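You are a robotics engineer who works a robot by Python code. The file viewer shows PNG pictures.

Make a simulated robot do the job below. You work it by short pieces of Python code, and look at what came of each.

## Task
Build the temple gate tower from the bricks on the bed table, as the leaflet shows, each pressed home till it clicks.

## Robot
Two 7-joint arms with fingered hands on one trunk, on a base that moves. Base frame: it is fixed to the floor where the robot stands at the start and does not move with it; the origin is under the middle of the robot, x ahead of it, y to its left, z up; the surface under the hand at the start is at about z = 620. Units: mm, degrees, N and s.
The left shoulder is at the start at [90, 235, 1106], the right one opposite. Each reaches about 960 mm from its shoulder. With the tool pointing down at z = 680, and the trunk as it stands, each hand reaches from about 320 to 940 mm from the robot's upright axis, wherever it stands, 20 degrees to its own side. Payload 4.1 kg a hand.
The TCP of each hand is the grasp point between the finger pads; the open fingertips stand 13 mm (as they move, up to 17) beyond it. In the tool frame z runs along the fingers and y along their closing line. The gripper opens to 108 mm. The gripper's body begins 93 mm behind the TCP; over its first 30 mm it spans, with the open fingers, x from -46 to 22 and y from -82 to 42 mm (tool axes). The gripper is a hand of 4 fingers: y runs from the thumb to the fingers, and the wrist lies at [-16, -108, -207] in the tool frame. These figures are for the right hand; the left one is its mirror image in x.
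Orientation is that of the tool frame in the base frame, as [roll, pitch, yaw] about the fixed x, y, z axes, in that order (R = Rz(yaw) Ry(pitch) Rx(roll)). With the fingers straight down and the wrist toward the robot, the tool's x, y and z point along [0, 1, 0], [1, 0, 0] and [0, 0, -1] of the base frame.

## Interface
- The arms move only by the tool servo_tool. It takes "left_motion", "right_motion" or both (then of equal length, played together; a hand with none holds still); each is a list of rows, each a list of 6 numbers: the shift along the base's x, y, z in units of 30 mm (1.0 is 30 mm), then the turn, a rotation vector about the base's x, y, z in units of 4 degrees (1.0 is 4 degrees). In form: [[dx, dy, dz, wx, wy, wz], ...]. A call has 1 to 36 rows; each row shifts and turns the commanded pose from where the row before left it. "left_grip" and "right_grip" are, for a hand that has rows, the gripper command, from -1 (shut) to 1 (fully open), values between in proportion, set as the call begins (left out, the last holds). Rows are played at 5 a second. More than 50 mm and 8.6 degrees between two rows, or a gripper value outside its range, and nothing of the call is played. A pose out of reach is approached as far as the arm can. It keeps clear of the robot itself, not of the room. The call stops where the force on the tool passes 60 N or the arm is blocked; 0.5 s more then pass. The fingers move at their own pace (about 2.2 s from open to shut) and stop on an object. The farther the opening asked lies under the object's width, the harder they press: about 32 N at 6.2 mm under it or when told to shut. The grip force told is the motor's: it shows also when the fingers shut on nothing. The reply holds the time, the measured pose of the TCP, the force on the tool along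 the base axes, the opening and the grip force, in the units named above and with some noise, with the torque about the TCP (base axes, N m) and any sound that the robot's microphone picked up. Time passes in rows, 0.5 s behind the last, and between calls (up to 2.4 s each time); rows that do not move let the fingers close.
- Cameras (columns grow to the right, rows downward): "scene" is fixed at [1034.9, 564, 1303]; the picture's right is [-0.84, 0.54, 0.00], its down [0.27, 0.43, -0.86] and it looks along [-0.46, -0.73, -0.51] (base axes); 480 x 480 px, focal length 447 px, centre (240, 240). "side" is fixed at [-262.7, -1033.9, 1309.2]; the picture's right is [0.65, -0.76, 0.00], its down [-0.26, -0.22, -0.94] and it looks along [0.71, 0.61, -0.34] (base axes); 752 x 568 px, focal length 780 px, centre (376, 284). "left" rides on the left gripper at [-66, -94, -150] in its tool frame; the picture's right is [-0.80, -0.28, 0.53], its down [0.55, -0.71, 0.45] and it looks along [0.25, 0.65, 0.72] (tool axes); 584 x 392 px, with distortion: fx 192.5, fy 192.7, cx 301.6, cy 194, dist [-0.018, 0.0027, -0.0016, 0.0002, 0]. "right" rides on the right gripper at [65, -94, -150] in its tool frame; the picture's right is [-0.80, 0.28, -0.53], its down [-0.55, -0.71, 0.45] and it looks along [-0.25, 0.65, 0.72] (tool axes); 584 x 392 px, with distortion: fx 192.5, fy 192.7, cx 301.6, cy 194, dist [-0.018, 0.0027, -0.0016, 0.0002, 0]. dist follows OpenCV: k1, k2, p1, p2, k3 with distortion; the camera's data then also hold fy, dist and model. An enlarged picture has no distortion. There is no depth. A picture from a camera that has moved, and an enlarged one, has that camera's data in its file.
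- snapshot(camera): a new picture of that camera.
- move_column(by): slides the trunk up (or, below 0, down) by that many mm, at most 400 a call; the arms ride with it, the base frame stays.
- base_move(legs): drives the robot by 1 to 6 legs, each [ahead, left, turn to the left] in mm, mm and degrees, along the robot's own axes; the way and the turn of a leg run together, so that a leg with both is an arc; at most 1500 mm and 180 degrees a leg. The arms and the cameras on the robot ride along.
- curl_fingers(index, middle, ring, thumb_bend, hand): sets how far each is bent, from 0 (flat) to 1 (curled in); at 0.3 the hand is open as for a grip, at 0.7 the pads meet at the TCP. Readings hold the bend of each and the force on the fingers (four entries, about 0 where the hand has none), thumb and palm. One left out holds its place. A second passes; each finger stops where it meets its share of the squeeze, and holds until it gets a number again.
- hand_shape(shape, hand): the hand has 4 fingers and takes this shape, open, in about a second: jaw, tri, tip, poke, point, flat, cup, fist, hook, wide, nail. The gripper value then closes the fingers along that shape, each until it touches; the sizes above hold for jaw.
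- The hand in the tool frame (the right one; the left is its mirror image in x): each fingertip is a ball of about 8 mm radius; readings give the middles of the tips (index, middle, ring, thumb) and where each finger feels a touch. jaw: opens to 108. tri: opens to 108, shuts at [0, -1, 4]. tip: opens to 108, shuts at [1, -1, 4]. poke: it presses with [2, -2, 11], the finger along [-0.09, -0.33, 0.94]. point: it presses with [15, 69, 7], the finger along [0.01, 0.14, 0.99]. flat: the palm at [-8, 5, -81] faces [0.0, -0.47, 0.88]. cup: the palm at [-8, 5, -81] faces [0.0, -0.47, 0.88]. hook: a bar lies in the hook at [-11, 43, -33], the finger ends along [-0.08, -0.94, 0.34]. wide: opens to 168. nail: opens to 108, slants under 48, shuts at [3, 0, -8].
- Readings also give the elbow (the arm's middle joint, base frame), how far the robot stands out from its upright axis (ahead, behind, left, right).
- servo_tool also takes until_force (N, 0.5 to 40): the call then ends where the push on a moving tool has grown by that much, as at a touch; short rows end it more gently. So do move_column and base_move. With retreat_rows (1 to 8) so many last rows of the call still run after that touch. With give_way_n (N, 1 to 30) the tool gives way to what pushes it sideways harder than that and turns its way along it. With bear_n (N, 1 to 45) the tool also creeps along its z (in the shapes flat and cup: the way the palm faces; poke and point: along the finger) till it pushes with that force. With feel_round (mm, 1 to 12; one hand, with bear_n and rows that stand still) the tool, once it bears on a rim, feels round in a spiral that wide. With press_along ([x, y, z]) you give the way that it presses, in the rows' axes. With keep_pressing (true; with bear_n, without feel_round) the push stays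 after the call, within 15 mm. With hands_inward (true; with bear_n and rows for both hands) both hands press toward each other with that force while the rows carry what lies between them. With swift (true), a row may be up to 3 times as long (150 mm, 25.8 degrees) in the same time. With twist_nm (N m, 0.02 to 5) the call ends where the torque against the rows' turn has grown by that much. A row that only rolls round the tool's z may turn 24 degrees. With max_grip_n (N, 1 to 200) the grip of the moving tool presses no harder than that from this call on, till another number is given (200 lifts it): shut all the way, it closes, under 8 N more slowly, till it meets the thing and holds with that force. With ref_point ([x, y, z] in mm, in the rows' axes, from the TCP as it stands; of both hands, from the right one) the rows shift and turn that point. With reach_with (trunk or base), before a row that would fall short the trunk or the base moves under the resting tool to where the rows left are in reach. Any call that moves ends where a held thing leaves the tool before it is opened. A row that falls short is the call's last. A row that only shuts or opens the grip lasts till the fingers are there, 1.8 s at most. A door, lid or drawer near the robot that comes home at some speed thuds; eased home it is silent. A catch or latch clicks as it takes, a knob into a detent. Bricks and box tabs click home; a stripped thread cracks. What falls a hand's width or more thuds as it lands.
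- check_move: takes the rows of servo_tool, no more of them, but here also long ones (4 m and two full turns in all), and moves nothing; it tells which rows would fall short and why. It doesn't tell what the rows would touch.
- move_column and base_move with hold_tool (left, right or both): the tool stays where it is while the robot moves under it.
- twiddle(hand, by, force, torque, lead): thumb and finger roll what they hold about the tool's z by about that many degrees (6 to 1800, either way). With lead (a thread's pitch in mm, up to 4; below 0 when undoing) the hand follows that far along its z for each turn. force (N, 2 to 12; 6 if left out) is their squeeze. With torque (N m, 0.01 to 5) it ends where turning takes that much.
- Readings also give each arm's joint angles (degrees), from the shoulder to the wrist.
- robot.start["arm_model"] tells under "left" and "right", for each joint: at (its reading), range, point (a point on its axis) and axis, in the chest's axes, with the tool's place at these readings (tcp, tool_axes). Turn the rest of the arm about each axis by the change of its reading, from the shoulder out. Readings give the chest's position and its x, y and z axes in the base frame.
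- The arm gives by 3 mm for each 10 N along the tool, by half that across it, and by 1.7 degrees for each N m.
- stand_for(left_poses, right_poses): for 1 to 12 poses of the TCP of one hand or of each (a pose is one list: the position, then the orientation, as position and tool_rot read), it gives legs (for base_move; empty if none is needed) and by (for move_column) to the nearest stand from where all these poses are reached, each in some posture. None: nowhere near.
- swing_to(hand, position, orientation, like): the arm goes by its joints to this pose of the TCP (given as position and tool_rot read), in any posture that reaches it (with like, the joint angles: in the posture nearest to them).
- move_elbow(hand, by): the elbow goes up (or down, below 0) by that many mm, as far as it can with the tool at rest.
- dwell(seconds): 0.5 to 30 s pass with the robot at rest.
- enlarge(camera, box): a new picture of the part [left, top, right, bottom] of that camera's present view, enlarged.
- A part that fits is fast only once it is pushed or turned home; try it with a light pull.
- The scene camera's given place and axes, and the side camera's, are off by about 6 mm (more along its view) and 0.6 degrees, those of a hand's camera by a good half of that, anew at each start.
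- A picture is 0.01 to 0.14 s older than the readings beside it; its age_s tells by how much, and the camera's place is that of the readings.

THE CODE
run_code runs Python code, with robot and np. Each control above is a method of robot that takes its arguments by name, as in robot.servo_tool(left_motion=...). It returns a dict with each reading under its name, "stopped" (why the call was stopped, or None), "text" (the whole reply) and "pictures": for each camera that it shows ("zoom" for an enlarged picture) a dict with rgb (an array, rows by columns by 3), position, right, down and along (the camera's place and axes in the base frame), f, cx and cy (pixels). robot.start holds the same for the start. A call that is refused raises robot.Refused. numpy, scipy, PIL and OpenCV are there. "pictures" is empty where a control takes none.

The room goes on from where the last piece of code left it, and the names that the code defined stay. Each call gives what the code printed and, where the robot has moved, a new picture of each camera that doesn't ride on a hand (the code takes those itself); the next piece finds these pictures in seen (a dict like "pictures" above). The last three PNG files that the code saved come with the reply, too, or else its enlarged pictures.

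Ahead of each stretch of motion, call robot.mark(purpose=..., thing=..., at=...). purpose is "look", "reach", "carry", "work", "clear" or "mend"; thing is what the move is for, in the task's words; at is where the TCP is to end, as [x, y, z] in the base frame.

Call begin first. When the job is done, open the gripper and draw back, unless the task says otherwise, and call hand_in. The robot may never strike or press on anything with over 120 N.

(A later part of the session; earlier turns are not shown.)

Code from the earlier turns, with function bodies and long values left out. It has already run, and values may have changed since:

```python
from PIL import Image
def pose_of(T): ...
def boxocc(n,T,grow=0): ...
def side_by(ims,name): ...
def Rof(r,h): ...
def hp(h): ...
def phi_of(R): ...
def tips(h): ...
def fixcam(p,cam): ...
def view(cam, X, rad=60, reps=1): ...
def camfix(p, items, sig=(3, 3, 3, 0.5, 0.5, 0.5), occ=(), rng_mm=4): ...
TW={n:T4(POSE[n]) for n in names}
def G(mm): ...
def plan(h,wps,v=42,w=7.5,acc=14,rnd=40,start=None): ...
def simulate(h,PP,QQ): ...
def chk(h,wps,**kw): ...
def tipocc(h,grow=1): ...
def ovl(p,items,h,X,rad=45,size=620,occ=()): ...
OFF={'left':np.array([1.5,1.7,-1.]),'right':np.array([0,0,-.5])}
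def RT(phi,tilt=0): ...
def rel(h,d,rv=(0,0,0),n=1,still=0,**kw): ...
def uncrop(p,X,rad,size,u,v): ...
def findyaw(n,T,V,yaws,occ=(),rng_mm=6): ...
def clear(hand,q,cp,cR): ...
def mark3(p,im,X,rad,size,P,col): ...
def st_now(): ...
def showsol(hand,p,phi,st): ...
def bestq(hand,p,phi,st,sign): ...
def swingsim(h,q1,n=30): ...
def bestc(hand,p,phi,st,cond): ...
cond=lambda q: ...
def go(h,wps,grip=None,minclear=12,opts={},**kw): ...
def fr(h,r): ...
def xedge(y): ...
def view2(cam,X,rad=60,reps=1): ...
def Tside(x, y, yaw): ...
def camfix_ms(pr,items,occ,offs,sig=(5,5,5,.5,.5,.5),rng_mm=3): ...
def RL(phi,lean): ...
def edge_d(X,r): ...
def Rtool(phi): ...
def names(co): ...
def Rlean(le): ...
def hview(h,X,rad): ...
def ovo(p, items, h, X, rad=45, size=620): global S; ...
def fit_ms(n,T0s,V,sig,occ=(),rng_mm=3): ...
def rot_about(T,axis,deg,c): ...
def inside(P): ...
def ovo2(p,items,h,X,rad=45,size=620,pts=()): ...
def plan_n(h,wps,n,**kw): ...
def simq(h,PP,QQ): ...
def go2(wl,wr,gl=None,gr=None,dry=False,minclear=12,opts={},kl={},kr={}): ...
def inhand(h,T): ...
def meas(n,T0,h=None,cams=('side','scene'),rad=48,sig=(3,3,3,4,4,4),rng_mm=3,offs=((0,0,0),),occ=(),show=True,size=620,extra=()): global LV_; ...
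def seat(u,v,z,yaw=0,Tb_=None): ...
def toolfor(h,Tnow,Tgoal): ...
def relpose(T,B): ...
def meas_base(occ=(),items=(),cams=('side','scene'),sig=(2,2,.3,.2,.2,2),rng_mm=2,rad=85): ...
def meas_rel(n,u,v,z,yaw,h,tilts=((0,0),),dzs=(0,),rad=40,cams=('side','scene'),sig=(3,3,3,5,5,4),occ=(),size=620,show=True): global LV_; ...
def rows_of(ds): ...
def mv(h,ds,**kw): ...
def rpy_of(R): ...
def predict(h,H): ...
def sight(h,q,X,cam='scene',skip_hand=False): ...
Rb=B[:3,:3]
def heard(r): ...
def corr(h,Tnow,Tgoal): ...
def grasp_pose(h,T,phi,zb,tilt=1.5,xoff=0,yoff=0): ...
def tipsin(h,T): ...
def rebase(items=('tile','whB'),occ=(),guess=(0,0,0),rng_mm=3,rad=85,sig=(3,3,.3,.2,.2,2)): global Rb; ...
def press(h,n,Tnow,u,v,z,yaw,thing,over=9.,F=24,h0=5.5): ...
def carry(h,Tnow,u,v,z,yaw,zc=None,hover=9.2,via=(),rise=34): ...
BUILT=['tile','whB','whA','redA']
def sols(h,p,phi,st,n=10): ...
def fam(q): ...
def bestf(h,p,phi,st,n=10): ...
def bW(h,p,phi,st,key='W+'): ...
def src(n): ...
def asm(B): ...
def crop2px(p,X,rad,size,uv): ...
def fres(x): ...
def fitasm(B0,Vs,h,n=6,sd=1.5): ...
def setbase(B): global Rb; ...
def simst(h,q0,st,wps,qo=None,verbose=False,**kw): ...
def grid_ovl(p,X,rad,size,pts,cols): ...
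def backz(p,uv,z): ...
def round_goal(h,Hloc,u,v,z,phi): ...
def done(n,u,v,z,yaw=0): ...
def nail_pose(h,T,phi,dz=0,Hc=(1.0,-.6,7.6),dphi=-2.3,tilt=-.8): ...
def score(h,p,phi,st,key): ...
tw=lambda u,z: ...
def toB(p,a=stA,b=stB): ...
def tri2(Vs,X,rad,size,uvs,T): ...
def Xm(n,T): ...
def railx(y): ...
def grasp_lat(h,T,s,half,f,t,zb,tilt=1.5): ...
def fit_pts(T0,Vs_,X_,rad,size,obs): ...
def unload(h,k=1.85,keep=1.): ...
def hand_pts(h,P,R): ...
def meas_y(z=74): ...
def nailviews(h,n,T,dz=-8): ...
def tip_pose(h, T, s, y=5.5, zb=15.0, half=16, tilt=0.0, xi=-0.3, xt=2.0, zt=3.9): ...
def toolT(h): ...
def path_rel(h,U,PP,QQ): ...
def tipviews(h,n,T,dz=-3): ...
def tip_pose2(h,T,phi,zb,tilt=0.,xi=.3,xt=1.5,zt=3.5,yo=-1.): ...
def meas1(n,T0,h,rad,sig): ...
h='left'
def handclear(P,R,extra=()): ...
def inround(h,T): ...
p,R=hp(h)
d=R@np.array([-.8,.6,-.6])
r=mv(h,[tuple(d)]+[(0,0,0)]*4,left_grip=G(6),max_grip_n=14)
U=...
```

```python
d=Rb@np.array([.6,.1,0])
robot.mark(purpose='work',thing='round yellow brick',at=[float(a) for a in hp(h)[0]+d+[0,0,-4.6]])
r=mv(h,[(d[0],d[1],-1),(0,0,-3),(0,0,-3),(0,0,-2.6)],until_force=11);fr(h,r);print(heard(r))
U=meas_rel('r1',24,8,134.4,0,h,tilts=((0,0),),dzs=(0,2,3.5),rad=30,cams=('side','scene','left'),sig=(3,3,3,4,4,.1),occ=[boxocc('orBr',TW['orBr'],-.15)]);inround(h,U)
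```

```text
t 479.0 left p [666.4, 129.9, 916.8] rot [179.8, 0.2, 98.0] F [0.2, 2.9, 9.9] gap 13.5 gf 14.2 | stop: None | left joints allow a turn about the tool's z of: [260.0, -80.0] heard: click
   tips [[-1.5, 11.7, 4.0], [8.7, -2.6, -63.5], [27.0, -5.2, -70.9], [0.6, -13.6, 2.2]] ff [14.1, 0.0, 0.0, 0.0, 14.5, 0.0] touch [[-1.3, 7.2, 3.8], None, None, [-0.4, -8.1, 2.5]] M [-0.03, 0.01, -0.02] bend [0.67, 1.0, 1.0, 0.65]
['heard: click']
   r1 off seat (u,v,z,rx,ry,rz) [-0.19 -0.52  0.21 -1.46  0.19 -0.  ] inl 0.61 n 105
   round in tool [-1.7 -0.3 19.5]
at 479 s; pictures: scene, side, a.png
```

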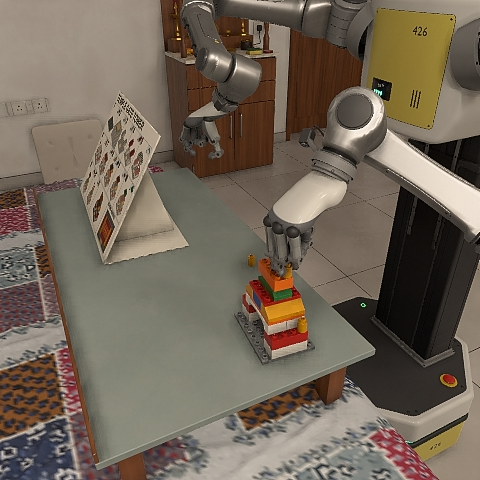

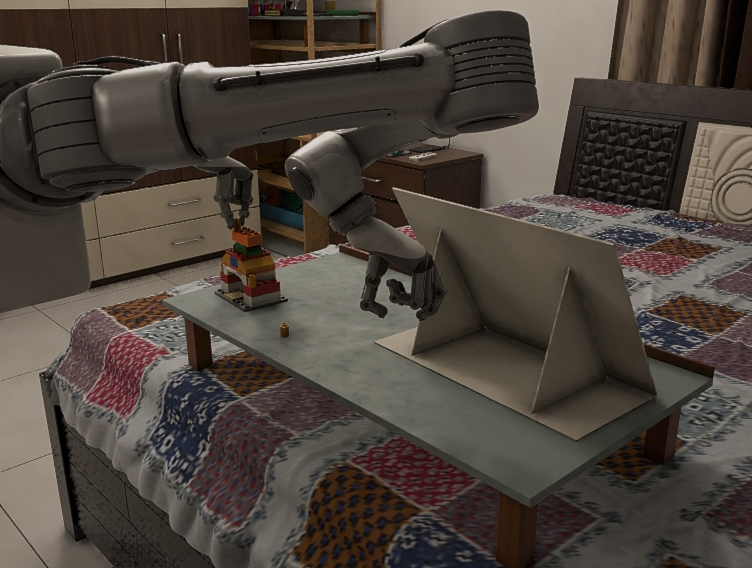

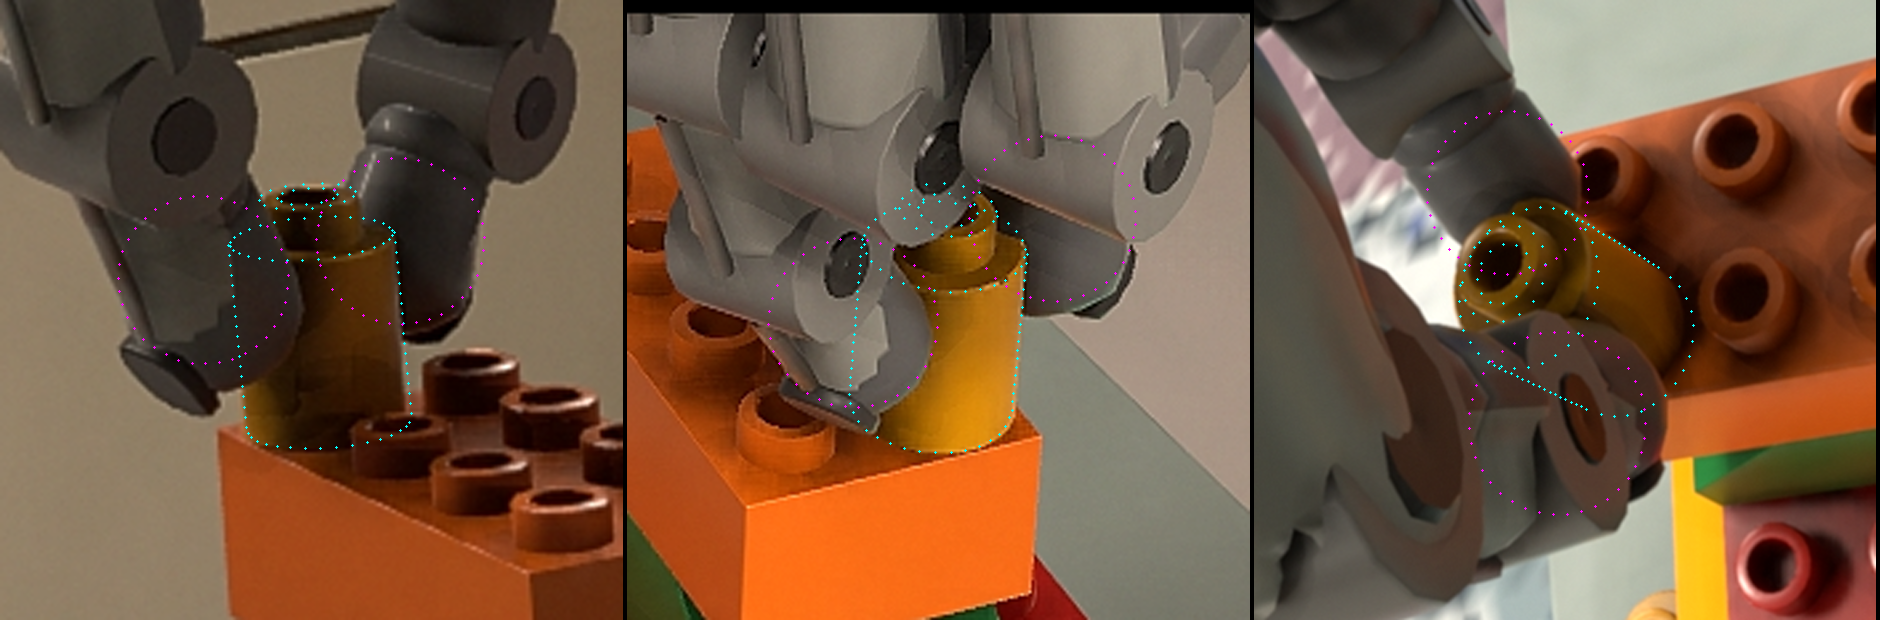

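```python
done('r1',24,8,134.4,0)
robot.mark(purpose='clear',thing='round yellow brick',at=[float(a) for a in hp(h)[0]+[0,0,40]])
unload(h,keep=1.0)
r=mv(h,[(0,0,0),(0,0,0),(0,0,1.5),(0,0,4)],left_grip=G(32),max_grip_n=200);fr(h,r)
U=meas('r2',TW['r2'],None,rad=25,sig=(3,3,.1,.2,.2,.1),size=450);TW['r2']=U;T=U
phi=-50;Rg=Rtool(phi);Pg=U[:3,3]-Rg@np.array([-.5,0,21.2])-OFF[h];print(Pg)
p0,R0=hp(h)
wps=[(p0+[0,0,34],None),(np.r_[p0[:2]*.5+Pg[:2]*.5,p0[2]+22],Rtool(-25)),(Pg+[0,0,60],Rg),(Pg,Rg)]
rows,PP,QQ=plan(h,wps,acc=12,rnd=30);print(len(rows),simulate(h,PP,QQ));print(((PP+OFF[h]-TW['base'][:3,3])@Rb).round().tolist())
ex=[([16,0,0],[32,16,158])]
print([int(handclear(p,R,ex).min()) for p,R in zip(PP,QQ)],robot.check_move(left_motion=rows.tolist())['text'][:40])
```

```text
t 479.7 left p [664.5, 127.5, 917.3] rot [180.0, 0.1, 98.0] F [0.0, 1.7, 0.8] gap 13.9 gf 14.1 | stop: None | left joints allow a turn about the tool's z of: [260.0, -80.0]
t 481.9 left p [664.2, 129.0, 922.7] rot [180.0, 0.2, 97.9] F [-0.5, 0.3, -1.2] gap 31.7 gf 0.0 | stop: None | left joints allow a turn about the tool's z of: [260.0, -80.0]
   tips [[0.7, 22.6, 4.1], [9.7, -4.7, -51.1], [27.1, -6.8, -59.4], [2.4, -23.7, 2.2]] ff [0.1, 0.0, 0.1, 0.0, 0.1, 0.0] touch None M [0.01, -0.03, 0.01] bend [0.58, 0.93, 0.95, 0.59]
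   r2 at [583.56 -87.49 762.09] rpy [ 0.  0. -0.] inl 0.47 n 200
[582.34 -88.47 783.89]
14 {'clear': 64, 'margin': 5, 'ok': True, 'other': 190, 'q': array([ 31.,  37., -57., 125.,  26., -72.,  34.])}
[[24.0, 10.0, 160.0], [24.0, 10.0, 169.0], [23.0, 10.0, 187.0], [7.0, 12.0, 192.0], [-17.0, 16.0, 190.0], [-42.0, 20.0, 187.0], [-67.0, 24.0, 185.0], [-92.0, 28.0, 177.0], [-121.0, 32.0, 155.0], [-151.0, 36.0, 129.0], [-180.0, 41.0, 103.0], [-202.0, 44.0, 74.0], [-206.0, 45.0, 46.0], [-206.0, 45.0, 28.0], [-206.0, 45.0, 21.0]]
[55, 64, 82, 87, 85, 88, 96, 99, 95, 102, 115, 113, 106, 99, 95] every row is in reach
left fingertips at
at 482 s; pictures: scene, side, a.png
```

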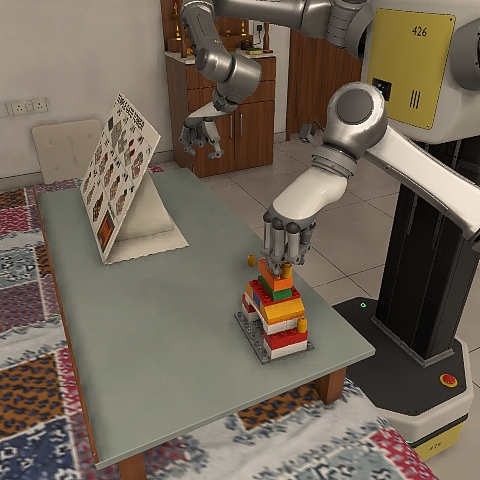

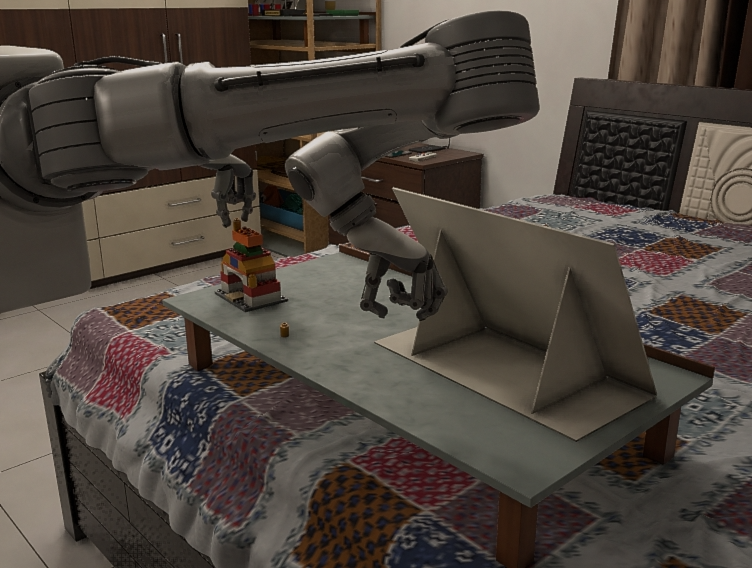

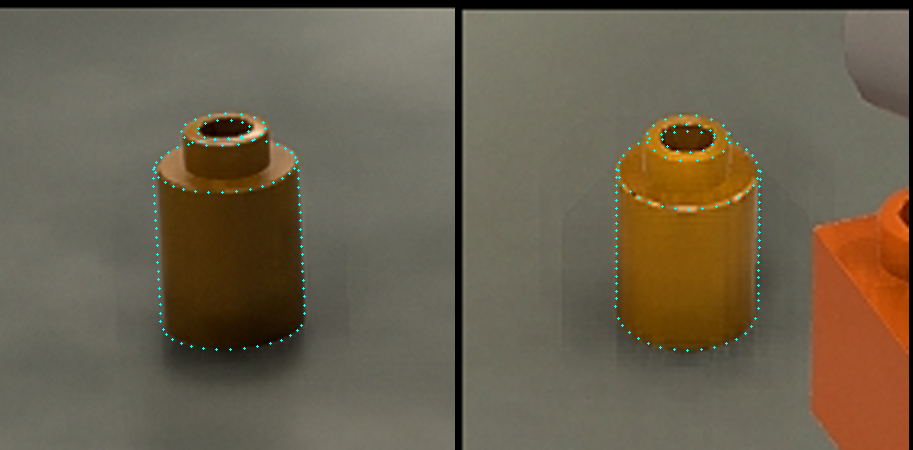

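```python
wps=[(p0+[0,0,32],None),(np.r_[p0[:2]*.5+Pg[:2]*.5+[22,0],p0[2]+16],Rtool(-30)),(Pg+[0,0,60],Rg),(Pg,Rg)]
rows,PP,QQ=plan(h,wps,acc=12,rnd=30);print(len(rows),simulate(h,PP,QQ));print(((PP+OFF[h]-TW['base'][:3,3])@Rb).round().tolist())
robot.mark(purpose='reach',thing='round yellow brick',at=[float(a) for a in Pg])
r=go(h,wps,acc=12,rnd=30);fr(h,r);inround(h,T)
X=T[:3,3]+[0,0,14]
Vs=[view2('side',X,36),view2('scene',X,36),hview('left',X,36)]
side_by([(255*(ovo(p_,[('r2',T)],h,X,32,640)/255.)**.75).astype(np.uint8) for p_ in Vs],'a.png')
```

```text
15 {'clear': 64, 'margin': 8, 'ok': True, 'other': 191, 'q': array([ 30.,  36., -56., 125.,  26., -73.,  34.])}
[[24.0, 10.0, 160.0], [24.0, 10.0, 169.0], [23.0, 10.0, 186.0], [10.0, 9.0, 190.0], [-10.0, 9.0, 187.0], [-30.0, 8.0, 184.0], [-51.0, 7.0, 181.0], [-71.0, 6.0, 178.0], [-94.0, 9.0, 169.0], [-122.0, 18.0, 147.0], [-152.0, 27.0, 124.0], [-181.0, 37.0, 100.0], [-202.0, 44.0, 73.0], [-206.0, 45.0, 46.0], [-206.0, 45.0, 28.0], [-206.0, 45.0, 21.0]]
t 485.5 left p [582.3, -89.4, 784.3] rot [179.9, 0.1, 39.9] F [-0.5, -0.1, 0.7] gap 31.6 gf 0.0 | stop: None | left joints allow a turn about the tool's z of: [230.0, -80.0]
   err [ 0.04  0.93 -0.41] q [30.3, 36.3, -56.3, 125.6, 26.2, -72.8, 34.1] clear 65 sim 64
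   tips [[0.7, 22.6, 4.1], [9.7, -4.7, -51.1], [27.1, -6.8, -59.4], [2.4, -23.7, 2.2]] ff [0.0, 0.1, 0.0, 0.0, 0.0, 0.0] touch None M [0.02, -0.02, 0.0] bend [0.58, 0.93, 0.95, 0.59]
   round in tool [ 0.2 -0.7 21.6]
at 486 s; pictures: scene, side, a.png
```

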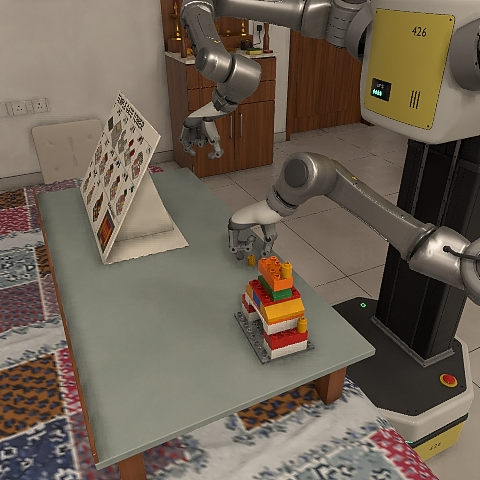

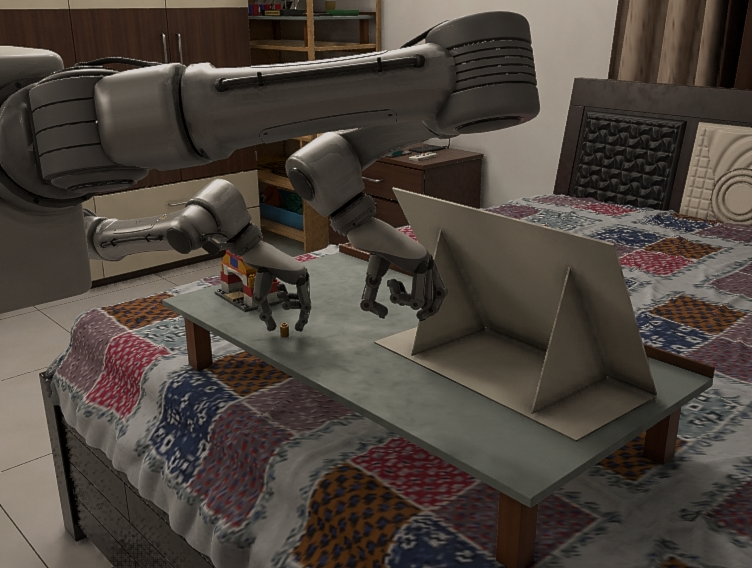

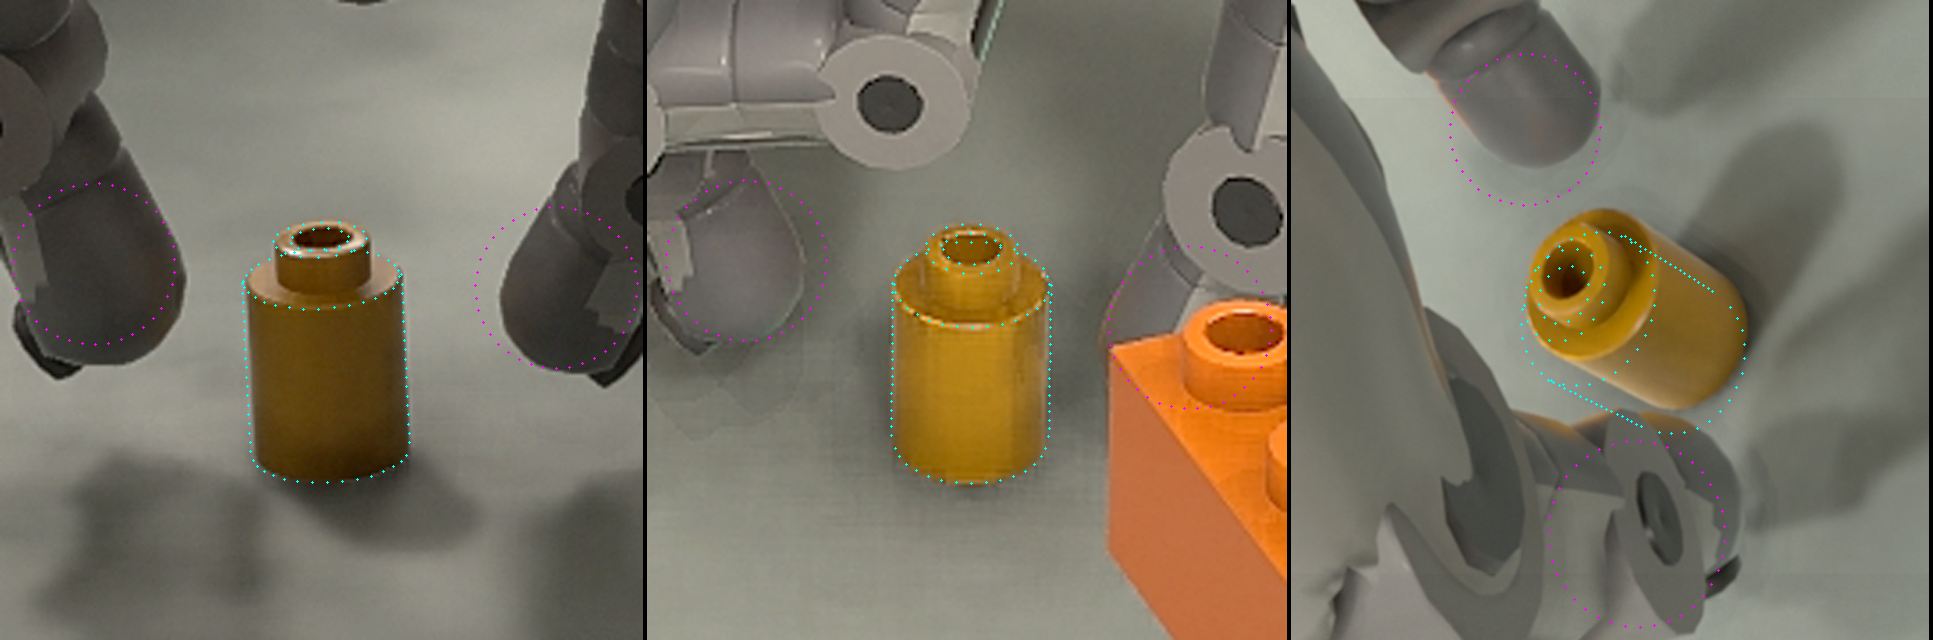

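```python
p,R=hp(h);Tt=np.eye(4);Tt[:3,:3]=R;Tt[:3,3]=T[:3,3]
print('in tool axes from the round base:');a=tri2(Vs[:2],X,32,640,[((570,303),(89,276)),((103,283),(541,345))],Tt)
print(((tips(h)+OFF[h]-T[:3,3])@R)[[0,3]].round(1))
```

```text
in tool axes from the round base:
   [  0.9  24.4 -15.6] res 0.16
   [  2.2 -22.5 -17.3] res 0.34
[[  0.5  23.3 -17.5]
 [  2.2 -23.  -19.4]]
at 486 s; pictures: none, as the robot has not moved
```

```python
d=R@np.array([.2,-.4,.9])
r=mv(h,[tuple(d)]+[(0,0,0)]*4,left_grip=G(6),max_grip_n=14);fr(h,r)
U=meas('r2',T,h,cams=('side','scene','left'),rad=30,sig=(3,3,2,4,4,.1),occ=[boxocc('orBr',TW['orBr'],-.15)]);inround(h,U)
```

```text
t 487.4 left p [582.4, -89.1, 784.1] rot [179.9, 0.1, 40.0] F [-0.1, 0.2, -0.1] gap 12.6 gf 13.8 | stop: None | left joints allow a turn about the tool's z of: [230.0, -80.0]
   tips [[-1.2, 12.5, 4.1], [10.9, -3.0, -61.4], [26.0, -5.8, -69.5], [-0.2, -12.7, 2.6]] ff [12.0, 0.0, 0.0, 0.0, 11.9, 0.0] touch [[-0.8, 7.8, 4.0], None, None, [-1.6, -6.5, 3.1]] M [0.01, 0.02, 0.02] bend [0.66, 0.99, 1.0, 0.66]
   r2 at [583.46 -89.23 763.04] rpy [1.2 1.7 0. ] inl 0.54 n 134
   tips in part [[7.2, -8.6, 16.8], [4.5, 12.6, 81.8], [-8.3, 11.4, 17.4]]
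   round in tool [-1.3  0.7 20.5]
at 487 s; pictures: scene, side, a.png
```

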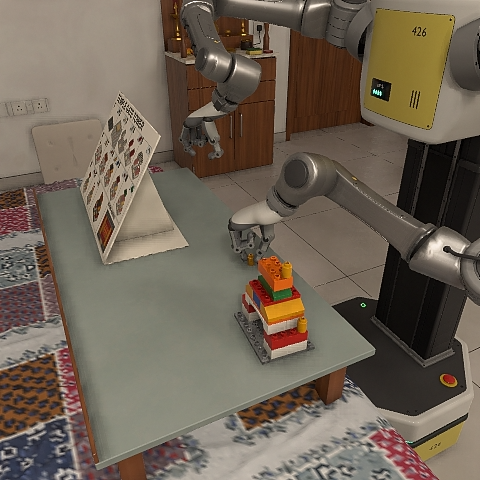

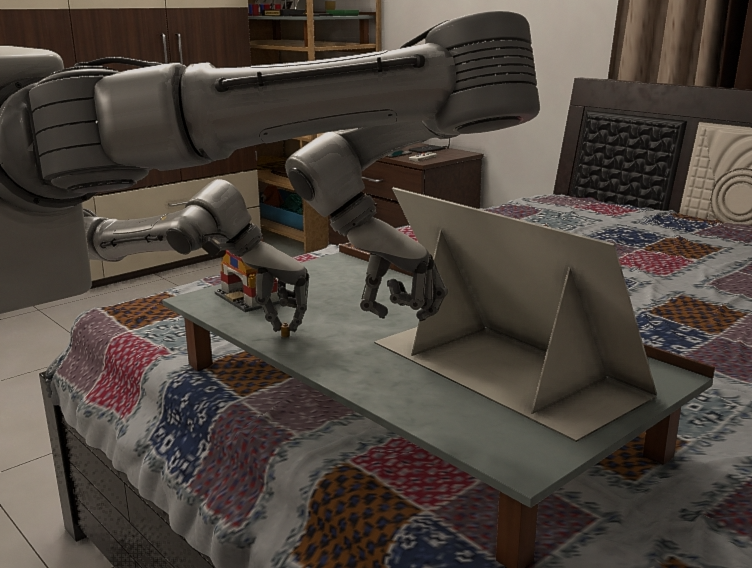

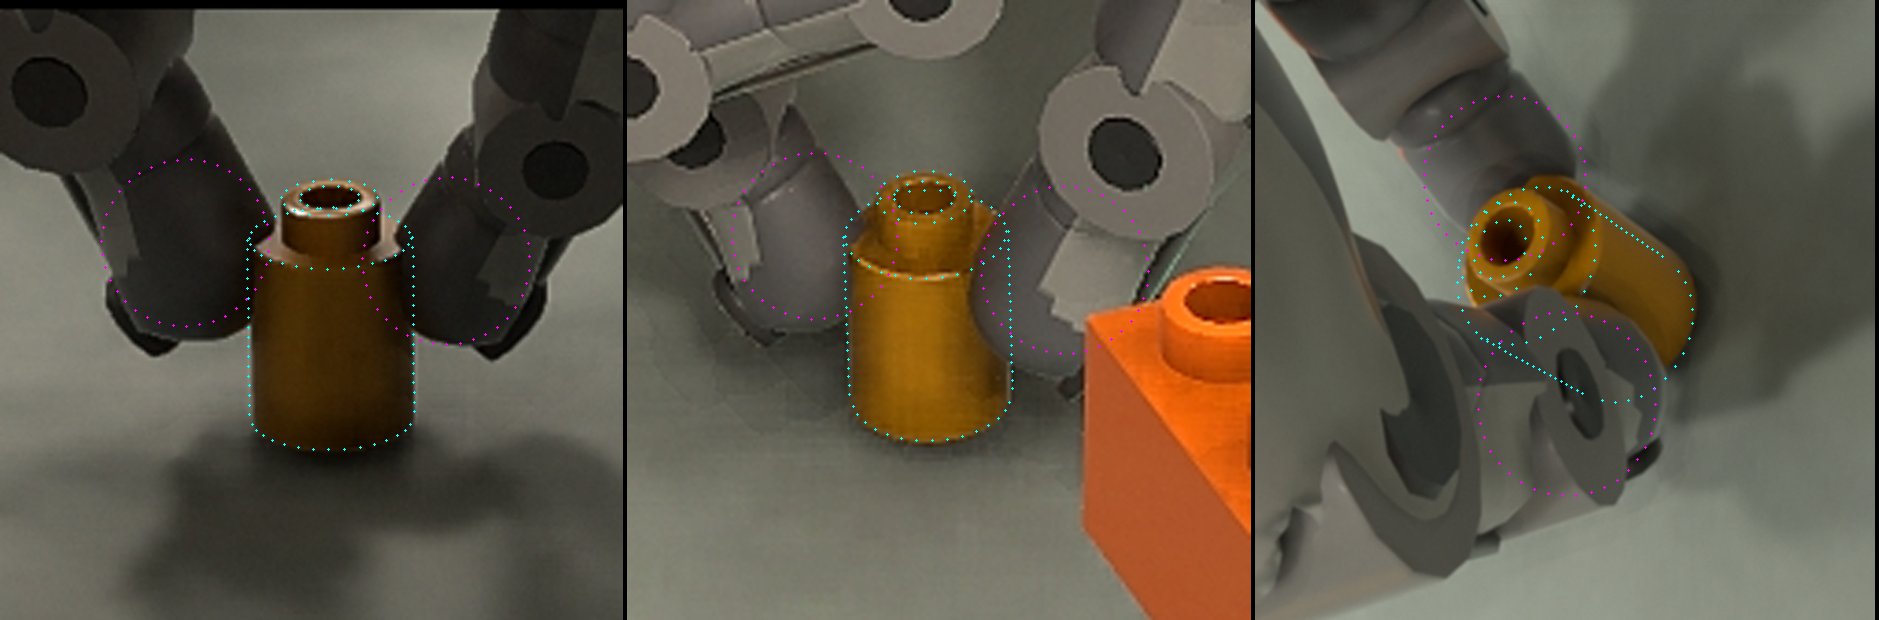

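```python
Vs=rebase(items=tuple(BUILT),occ=tipocc(h));setbase(TW['base'])
yw=-2-pose_of(TW['base'])[3]
Pg,Rg=toolfor(h,U,seat(-24,8,134.4+9.5,yw));p0,R0=hp(h);print(Pg,phi_of(Rg),rpy_of(Rg))
wps=[(p0+[2,3,45],None),(np.r_[p0[:2]*.35+Pg[:2]*.65+[8,0],Pg[2]+16],Rg),(Pg+[0,0,14],Rg),(Pg,Rg)]
rows,PP,QQ=plan(h,wps,v=34,acc=10,rnd=30);print(len(rows),simulate(h,PP,QQ));pr_=path_rel(h,U,PP,QQ);print(pr_.tolist())
print([int(handclear(p,R,ex).min()) for p,R in zip(PP,QQ)])
assert all(z>145 for u,v,z,_ in pr_ if -75<u<-27)
robot.mark(purpose='carry',thing='round yellow brick',at=[float(a) for a in Pg])
r=go(h,wps,v=34,acc=10,rnd=30);fr(h,r)
U=meas_rel('r2',-24,8,143.9,0,h,tilts=((0,0),),dzs=(0,-2.5,2),rad=30,cams=('side','scene','left'),sig=(3,3,3,4,4,.1),occ=[boxocc('r1',TW['r1'],-.15)]);inround(h,U)
```

```text
base [670.3  103.96 762.06  78.14] d [-0.07 -0.58  0.01  0.03  0.08  0.15] inl 0.57 n 4378
[655.93  82.68 926.98] -52.00985459558741 [177.86620088874267, -0.42704348514502893, 38.00605649004764]
12 {'clear': 63, 'margin': 10, 'ok': True, 'other': 196, 'q': array([ 33.,  63., -32., 130.,  63., -66.,  17.])}
[[-207.0, 45.0, 1.0, -78.0], [-206.0, 45.0, 8.0, -78.0], [-205.0, 45.0, 25.0, -78.0], [-198.0, 42.0, 49.0, -78.0], [-177.0, 37.0, 72.0, -79.0], [-154.0, 31.0, 94.0, -79.0], [-132.0, 25.0, 116.0, -79.0], [-109.0, 19.0, 138.0, -80.0], [-85.0, 14.0, 154.0, -80.0], [-55.0, 10.0, 159.0, -80.0], [-31.0, 9.0, 158.0, -80.0], [-24.0, 8.0, 150.0, -80.0], [-24.0, 8.0, 144.0, -80.0]]
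[95, 99, 104, 105, 100, 94, 95, 96, 100, 96, 86, 76, 71]
t 488.7 left p [586.2, -81.1, 825.6] rot [180.0, 0.1, 40.0] F [-0.3, 0.4, 0.6] gap 8.0 gf 14.3 | stop: stopped in row 5 (left hand): the held thing left the tool; the commanded pose is now the measured one | left joints allow a turn about the tool's z of: [230.0, -60.0] heard: thud stopped in row 5 (left hand): the held thing left the tool; the commanded pose is now the measured one
   err [ 69.73 163.78 101.38] q [33.2, 38.1, -53.5, 129.7, 30.8, -76.9, 35.2] clear 77 sim 63
   tips [[-1.3, 5.7, 2.3], [9.1, -4.5, -53.2], [26.7, -7.6, -62.6], [-1.9, -5.8, 1.9]] ff [0.0, 0.1, 0.1, 0.0, 0.1, 0.1] touch None M [0.01, -0.04, -0.04] bend [0.71, 0.95, 0.97, 0.68]
   r2 off seat (u,v,z,rx,ry,rz) [ 2.07  0.77 -2.88 -0.34  1.17 -0.  ] inl 0.17 n 55
   round in tool [158.5 -81.1 -78.3]
at 489 s; pictures: scene, side, a.png
```

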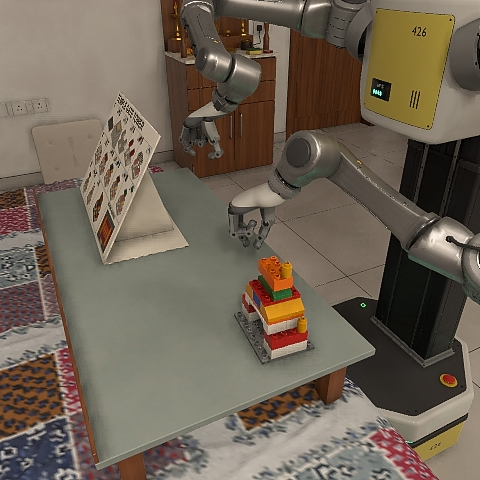

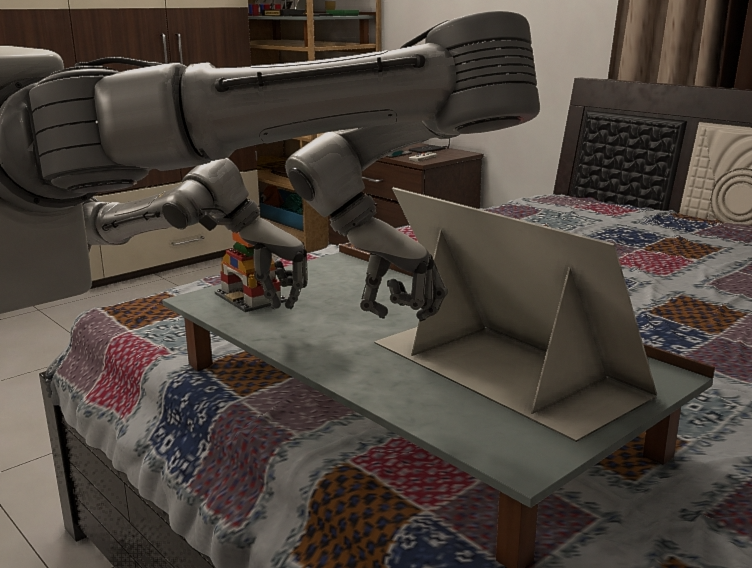

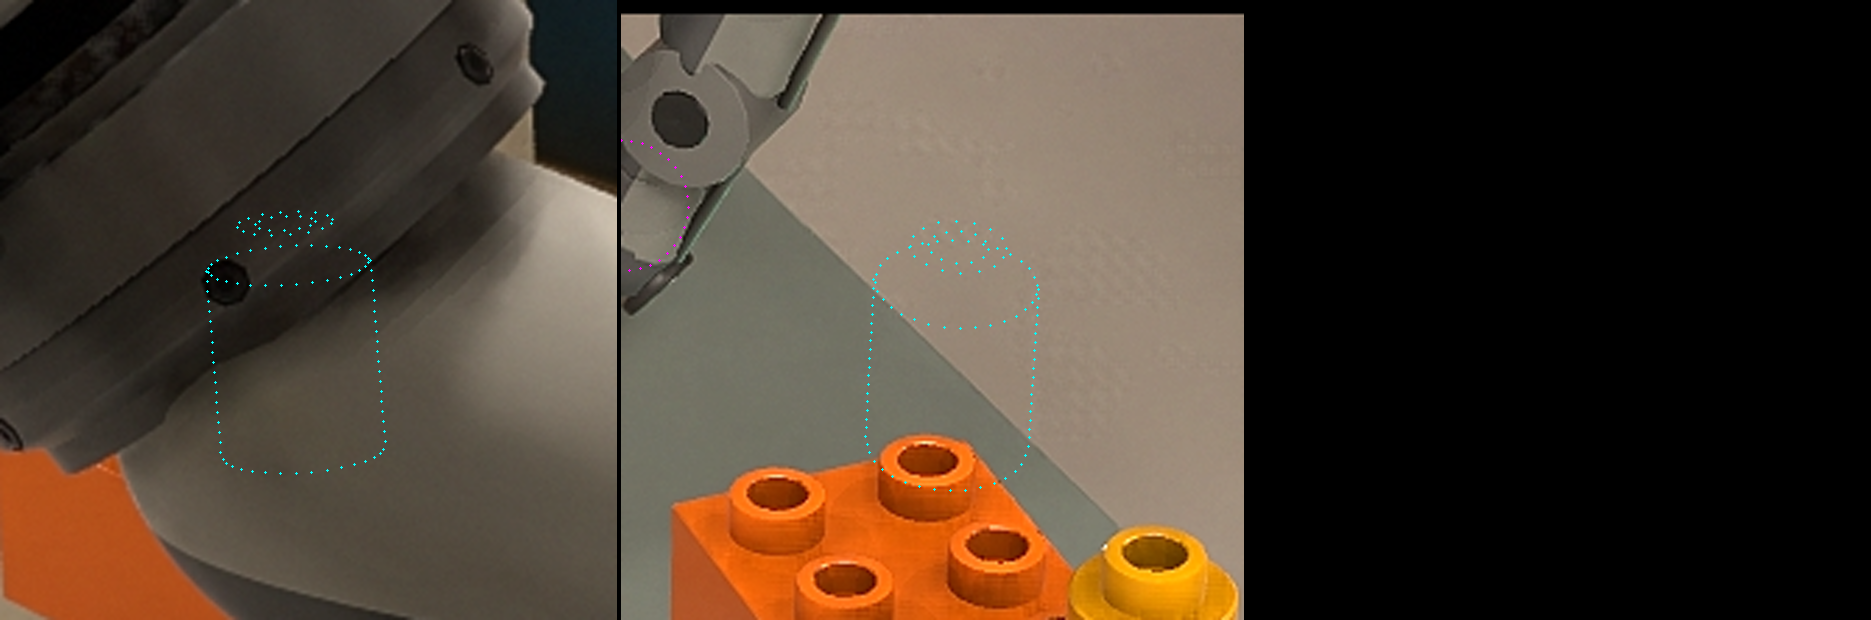

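```python
P={c:robot.snapshot(camera=c)['pictures'][c] for c in('scene','side','left','right')}
def up(a,k): return np.array(Image.fromarray(a).resize((int(a.shape[1]*k),int(a.shape[0]*k)),Image.LANCZOS))
def gam(a,g=.7): return (255*(a/255.)**g).astype(np.uint8)
side_by([gam(up(P['left']['rgb'],1.65)),gam(up(P['right']['rgb'],1.65))],'a.png')
Image.fromarray(gam(up(P['side']['rgb'],2))).save('b.png')
Image.fromarray(gam(up(P['scene']['rgb'],2.4))).save('c.png')
```

```text
at 490 s; pictures: a.png, b.png, c.png
```

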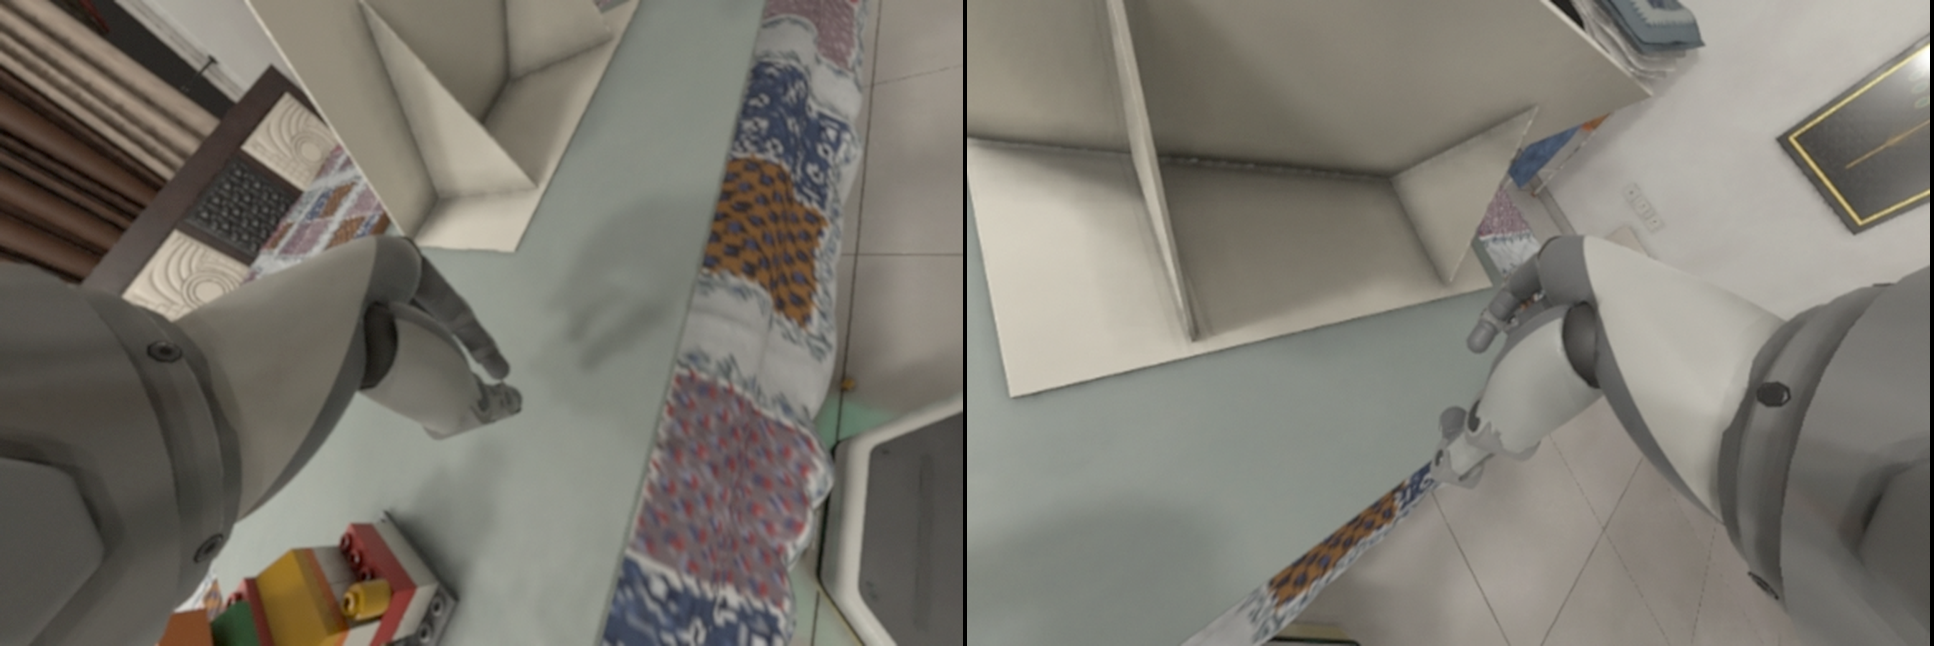

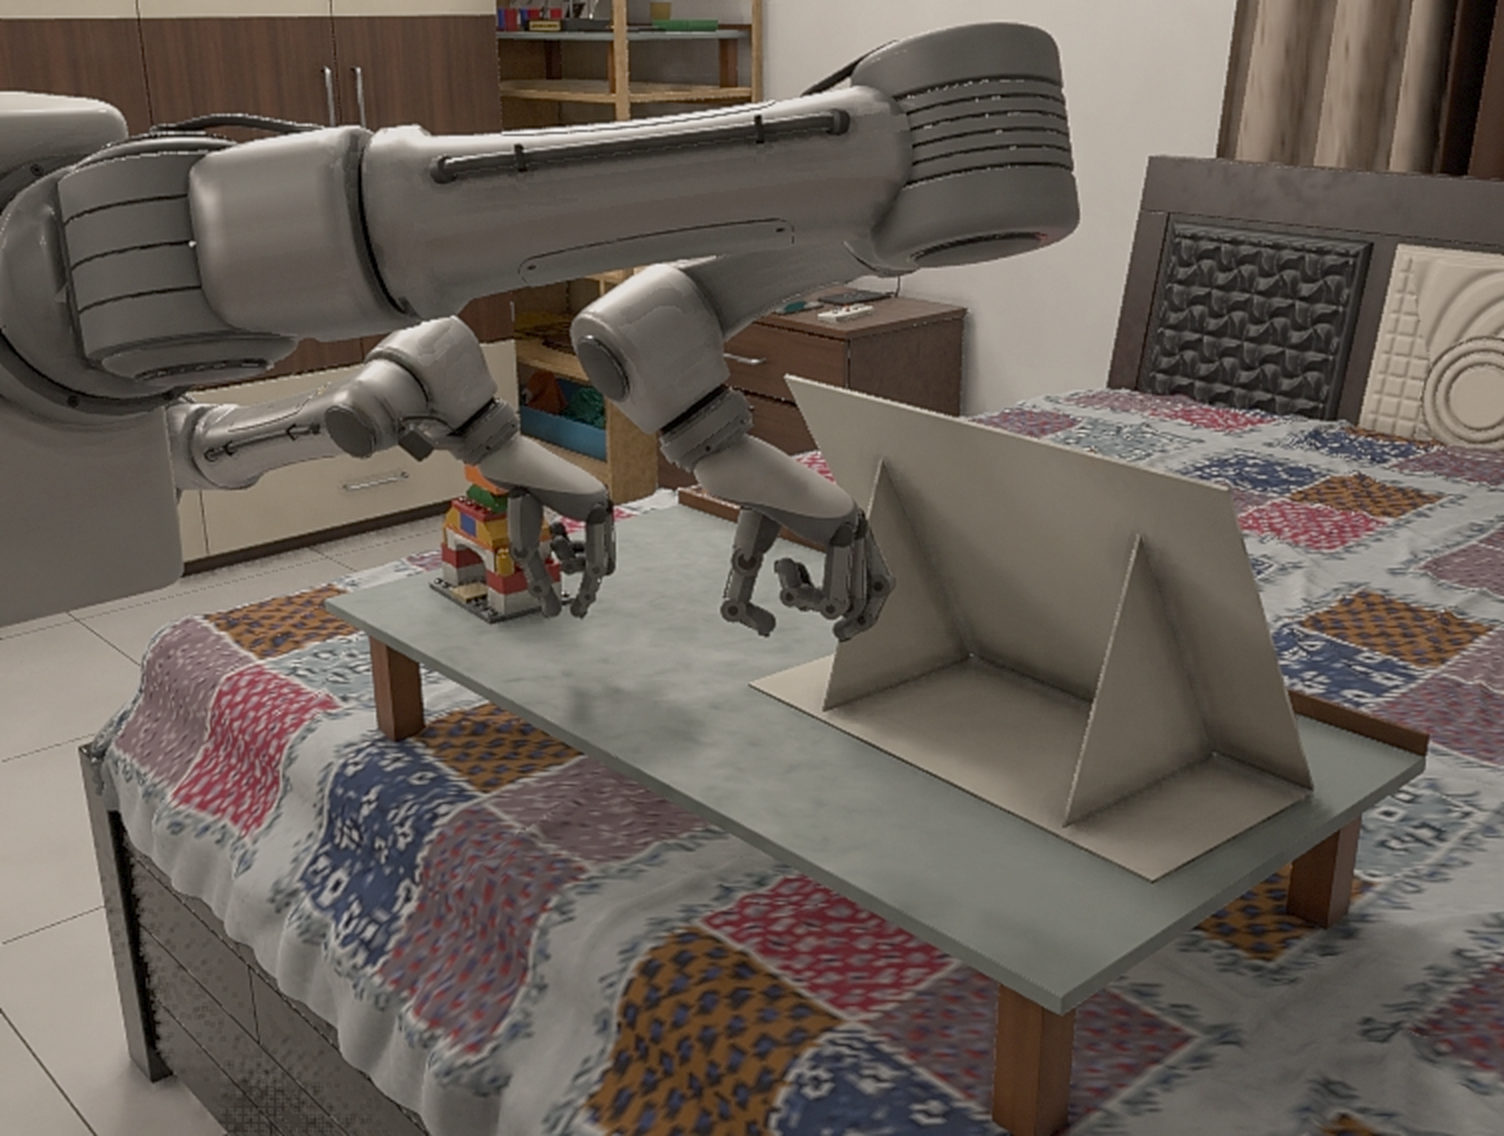

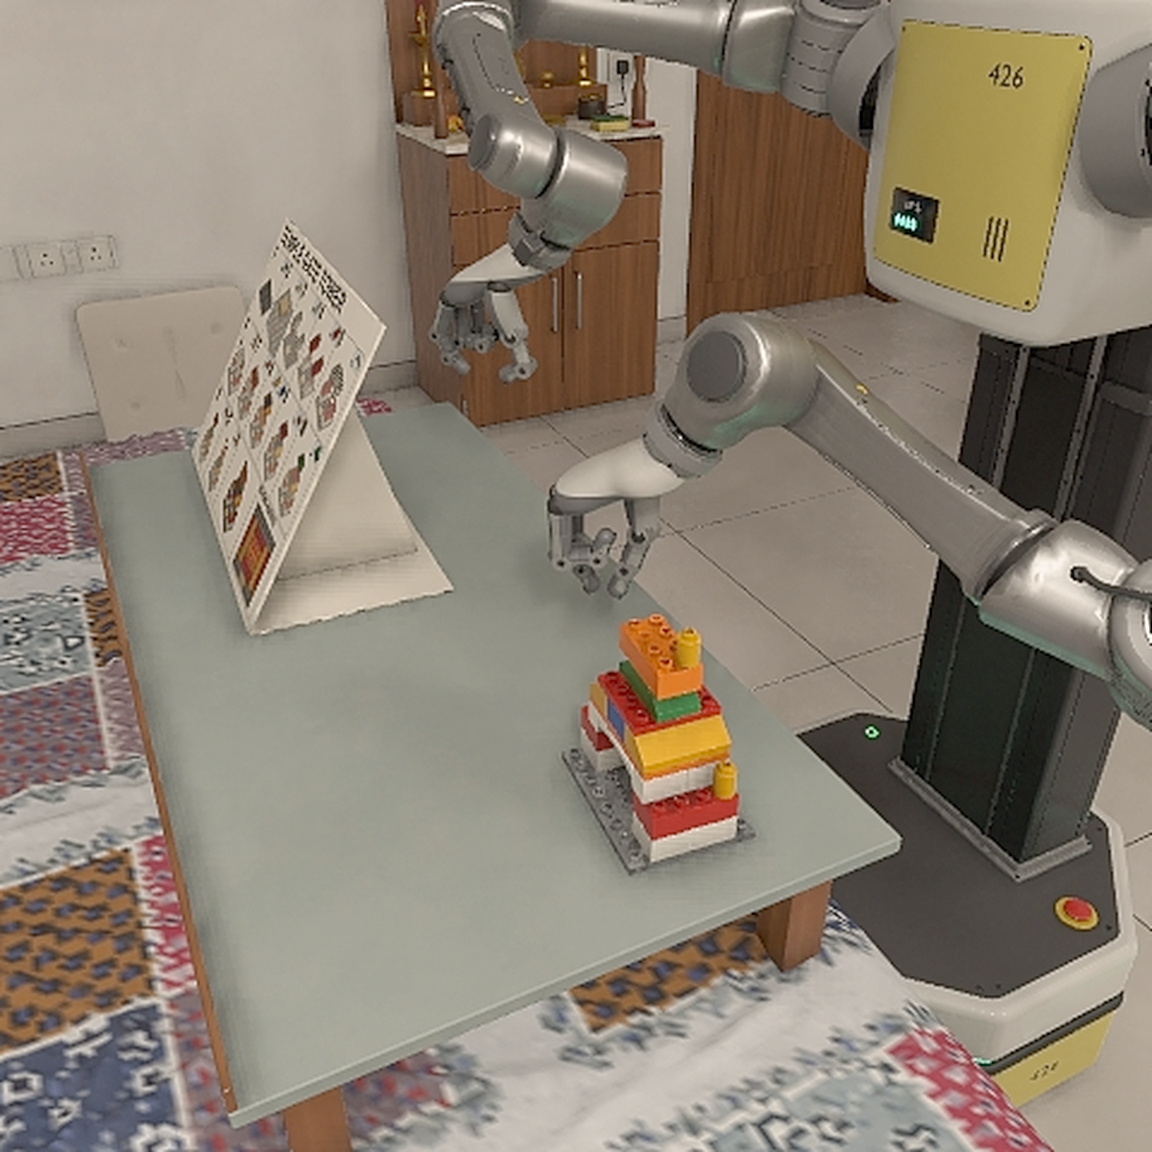

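```python
def zoom(c,box):
    r_=robot.enlarge(camera=c,box=[int(b) for b in box]);return r_['pictures']['zoom']
def ray(p,uv):
    d=np.array(p['along'])+np.array(p['right'])*(uv[0]-p['cx'])/p['f']+np.array(p['down'])*(uv[1]-p['cy'])/p.get('fy',p['f']);return np.array(p['position']),d/np.linalg.norm(d)
z1=zoom('left',[444,162,584,302]);z2=zoom('left',[490,208,538,256])
side_by([gam(up(z1['rgb'],2)),gam(up(z2['rgb'],2))],'a.png');print(z1['rgb'].shape,z2['rgb'].shape,{k:v_ for k,v_ in z2.items() if k!='rgb'})
```

```text
(391, 584, 3) (391, 584, 3) {'position': array([475.7, -52.1, 974.9]), 'right': array([-0.79, -0.3 , -0.53]), 'down': array([-0.03,  0.89, -0.45]), 'along': array([ 0.61, -0.34, -0.72]), 'f': 1524.2, 'cx': -1423.0, 'cy': -114.7, 'age_s': 0.11}
at 490 s; pictures: none, as the robot has not moved
```

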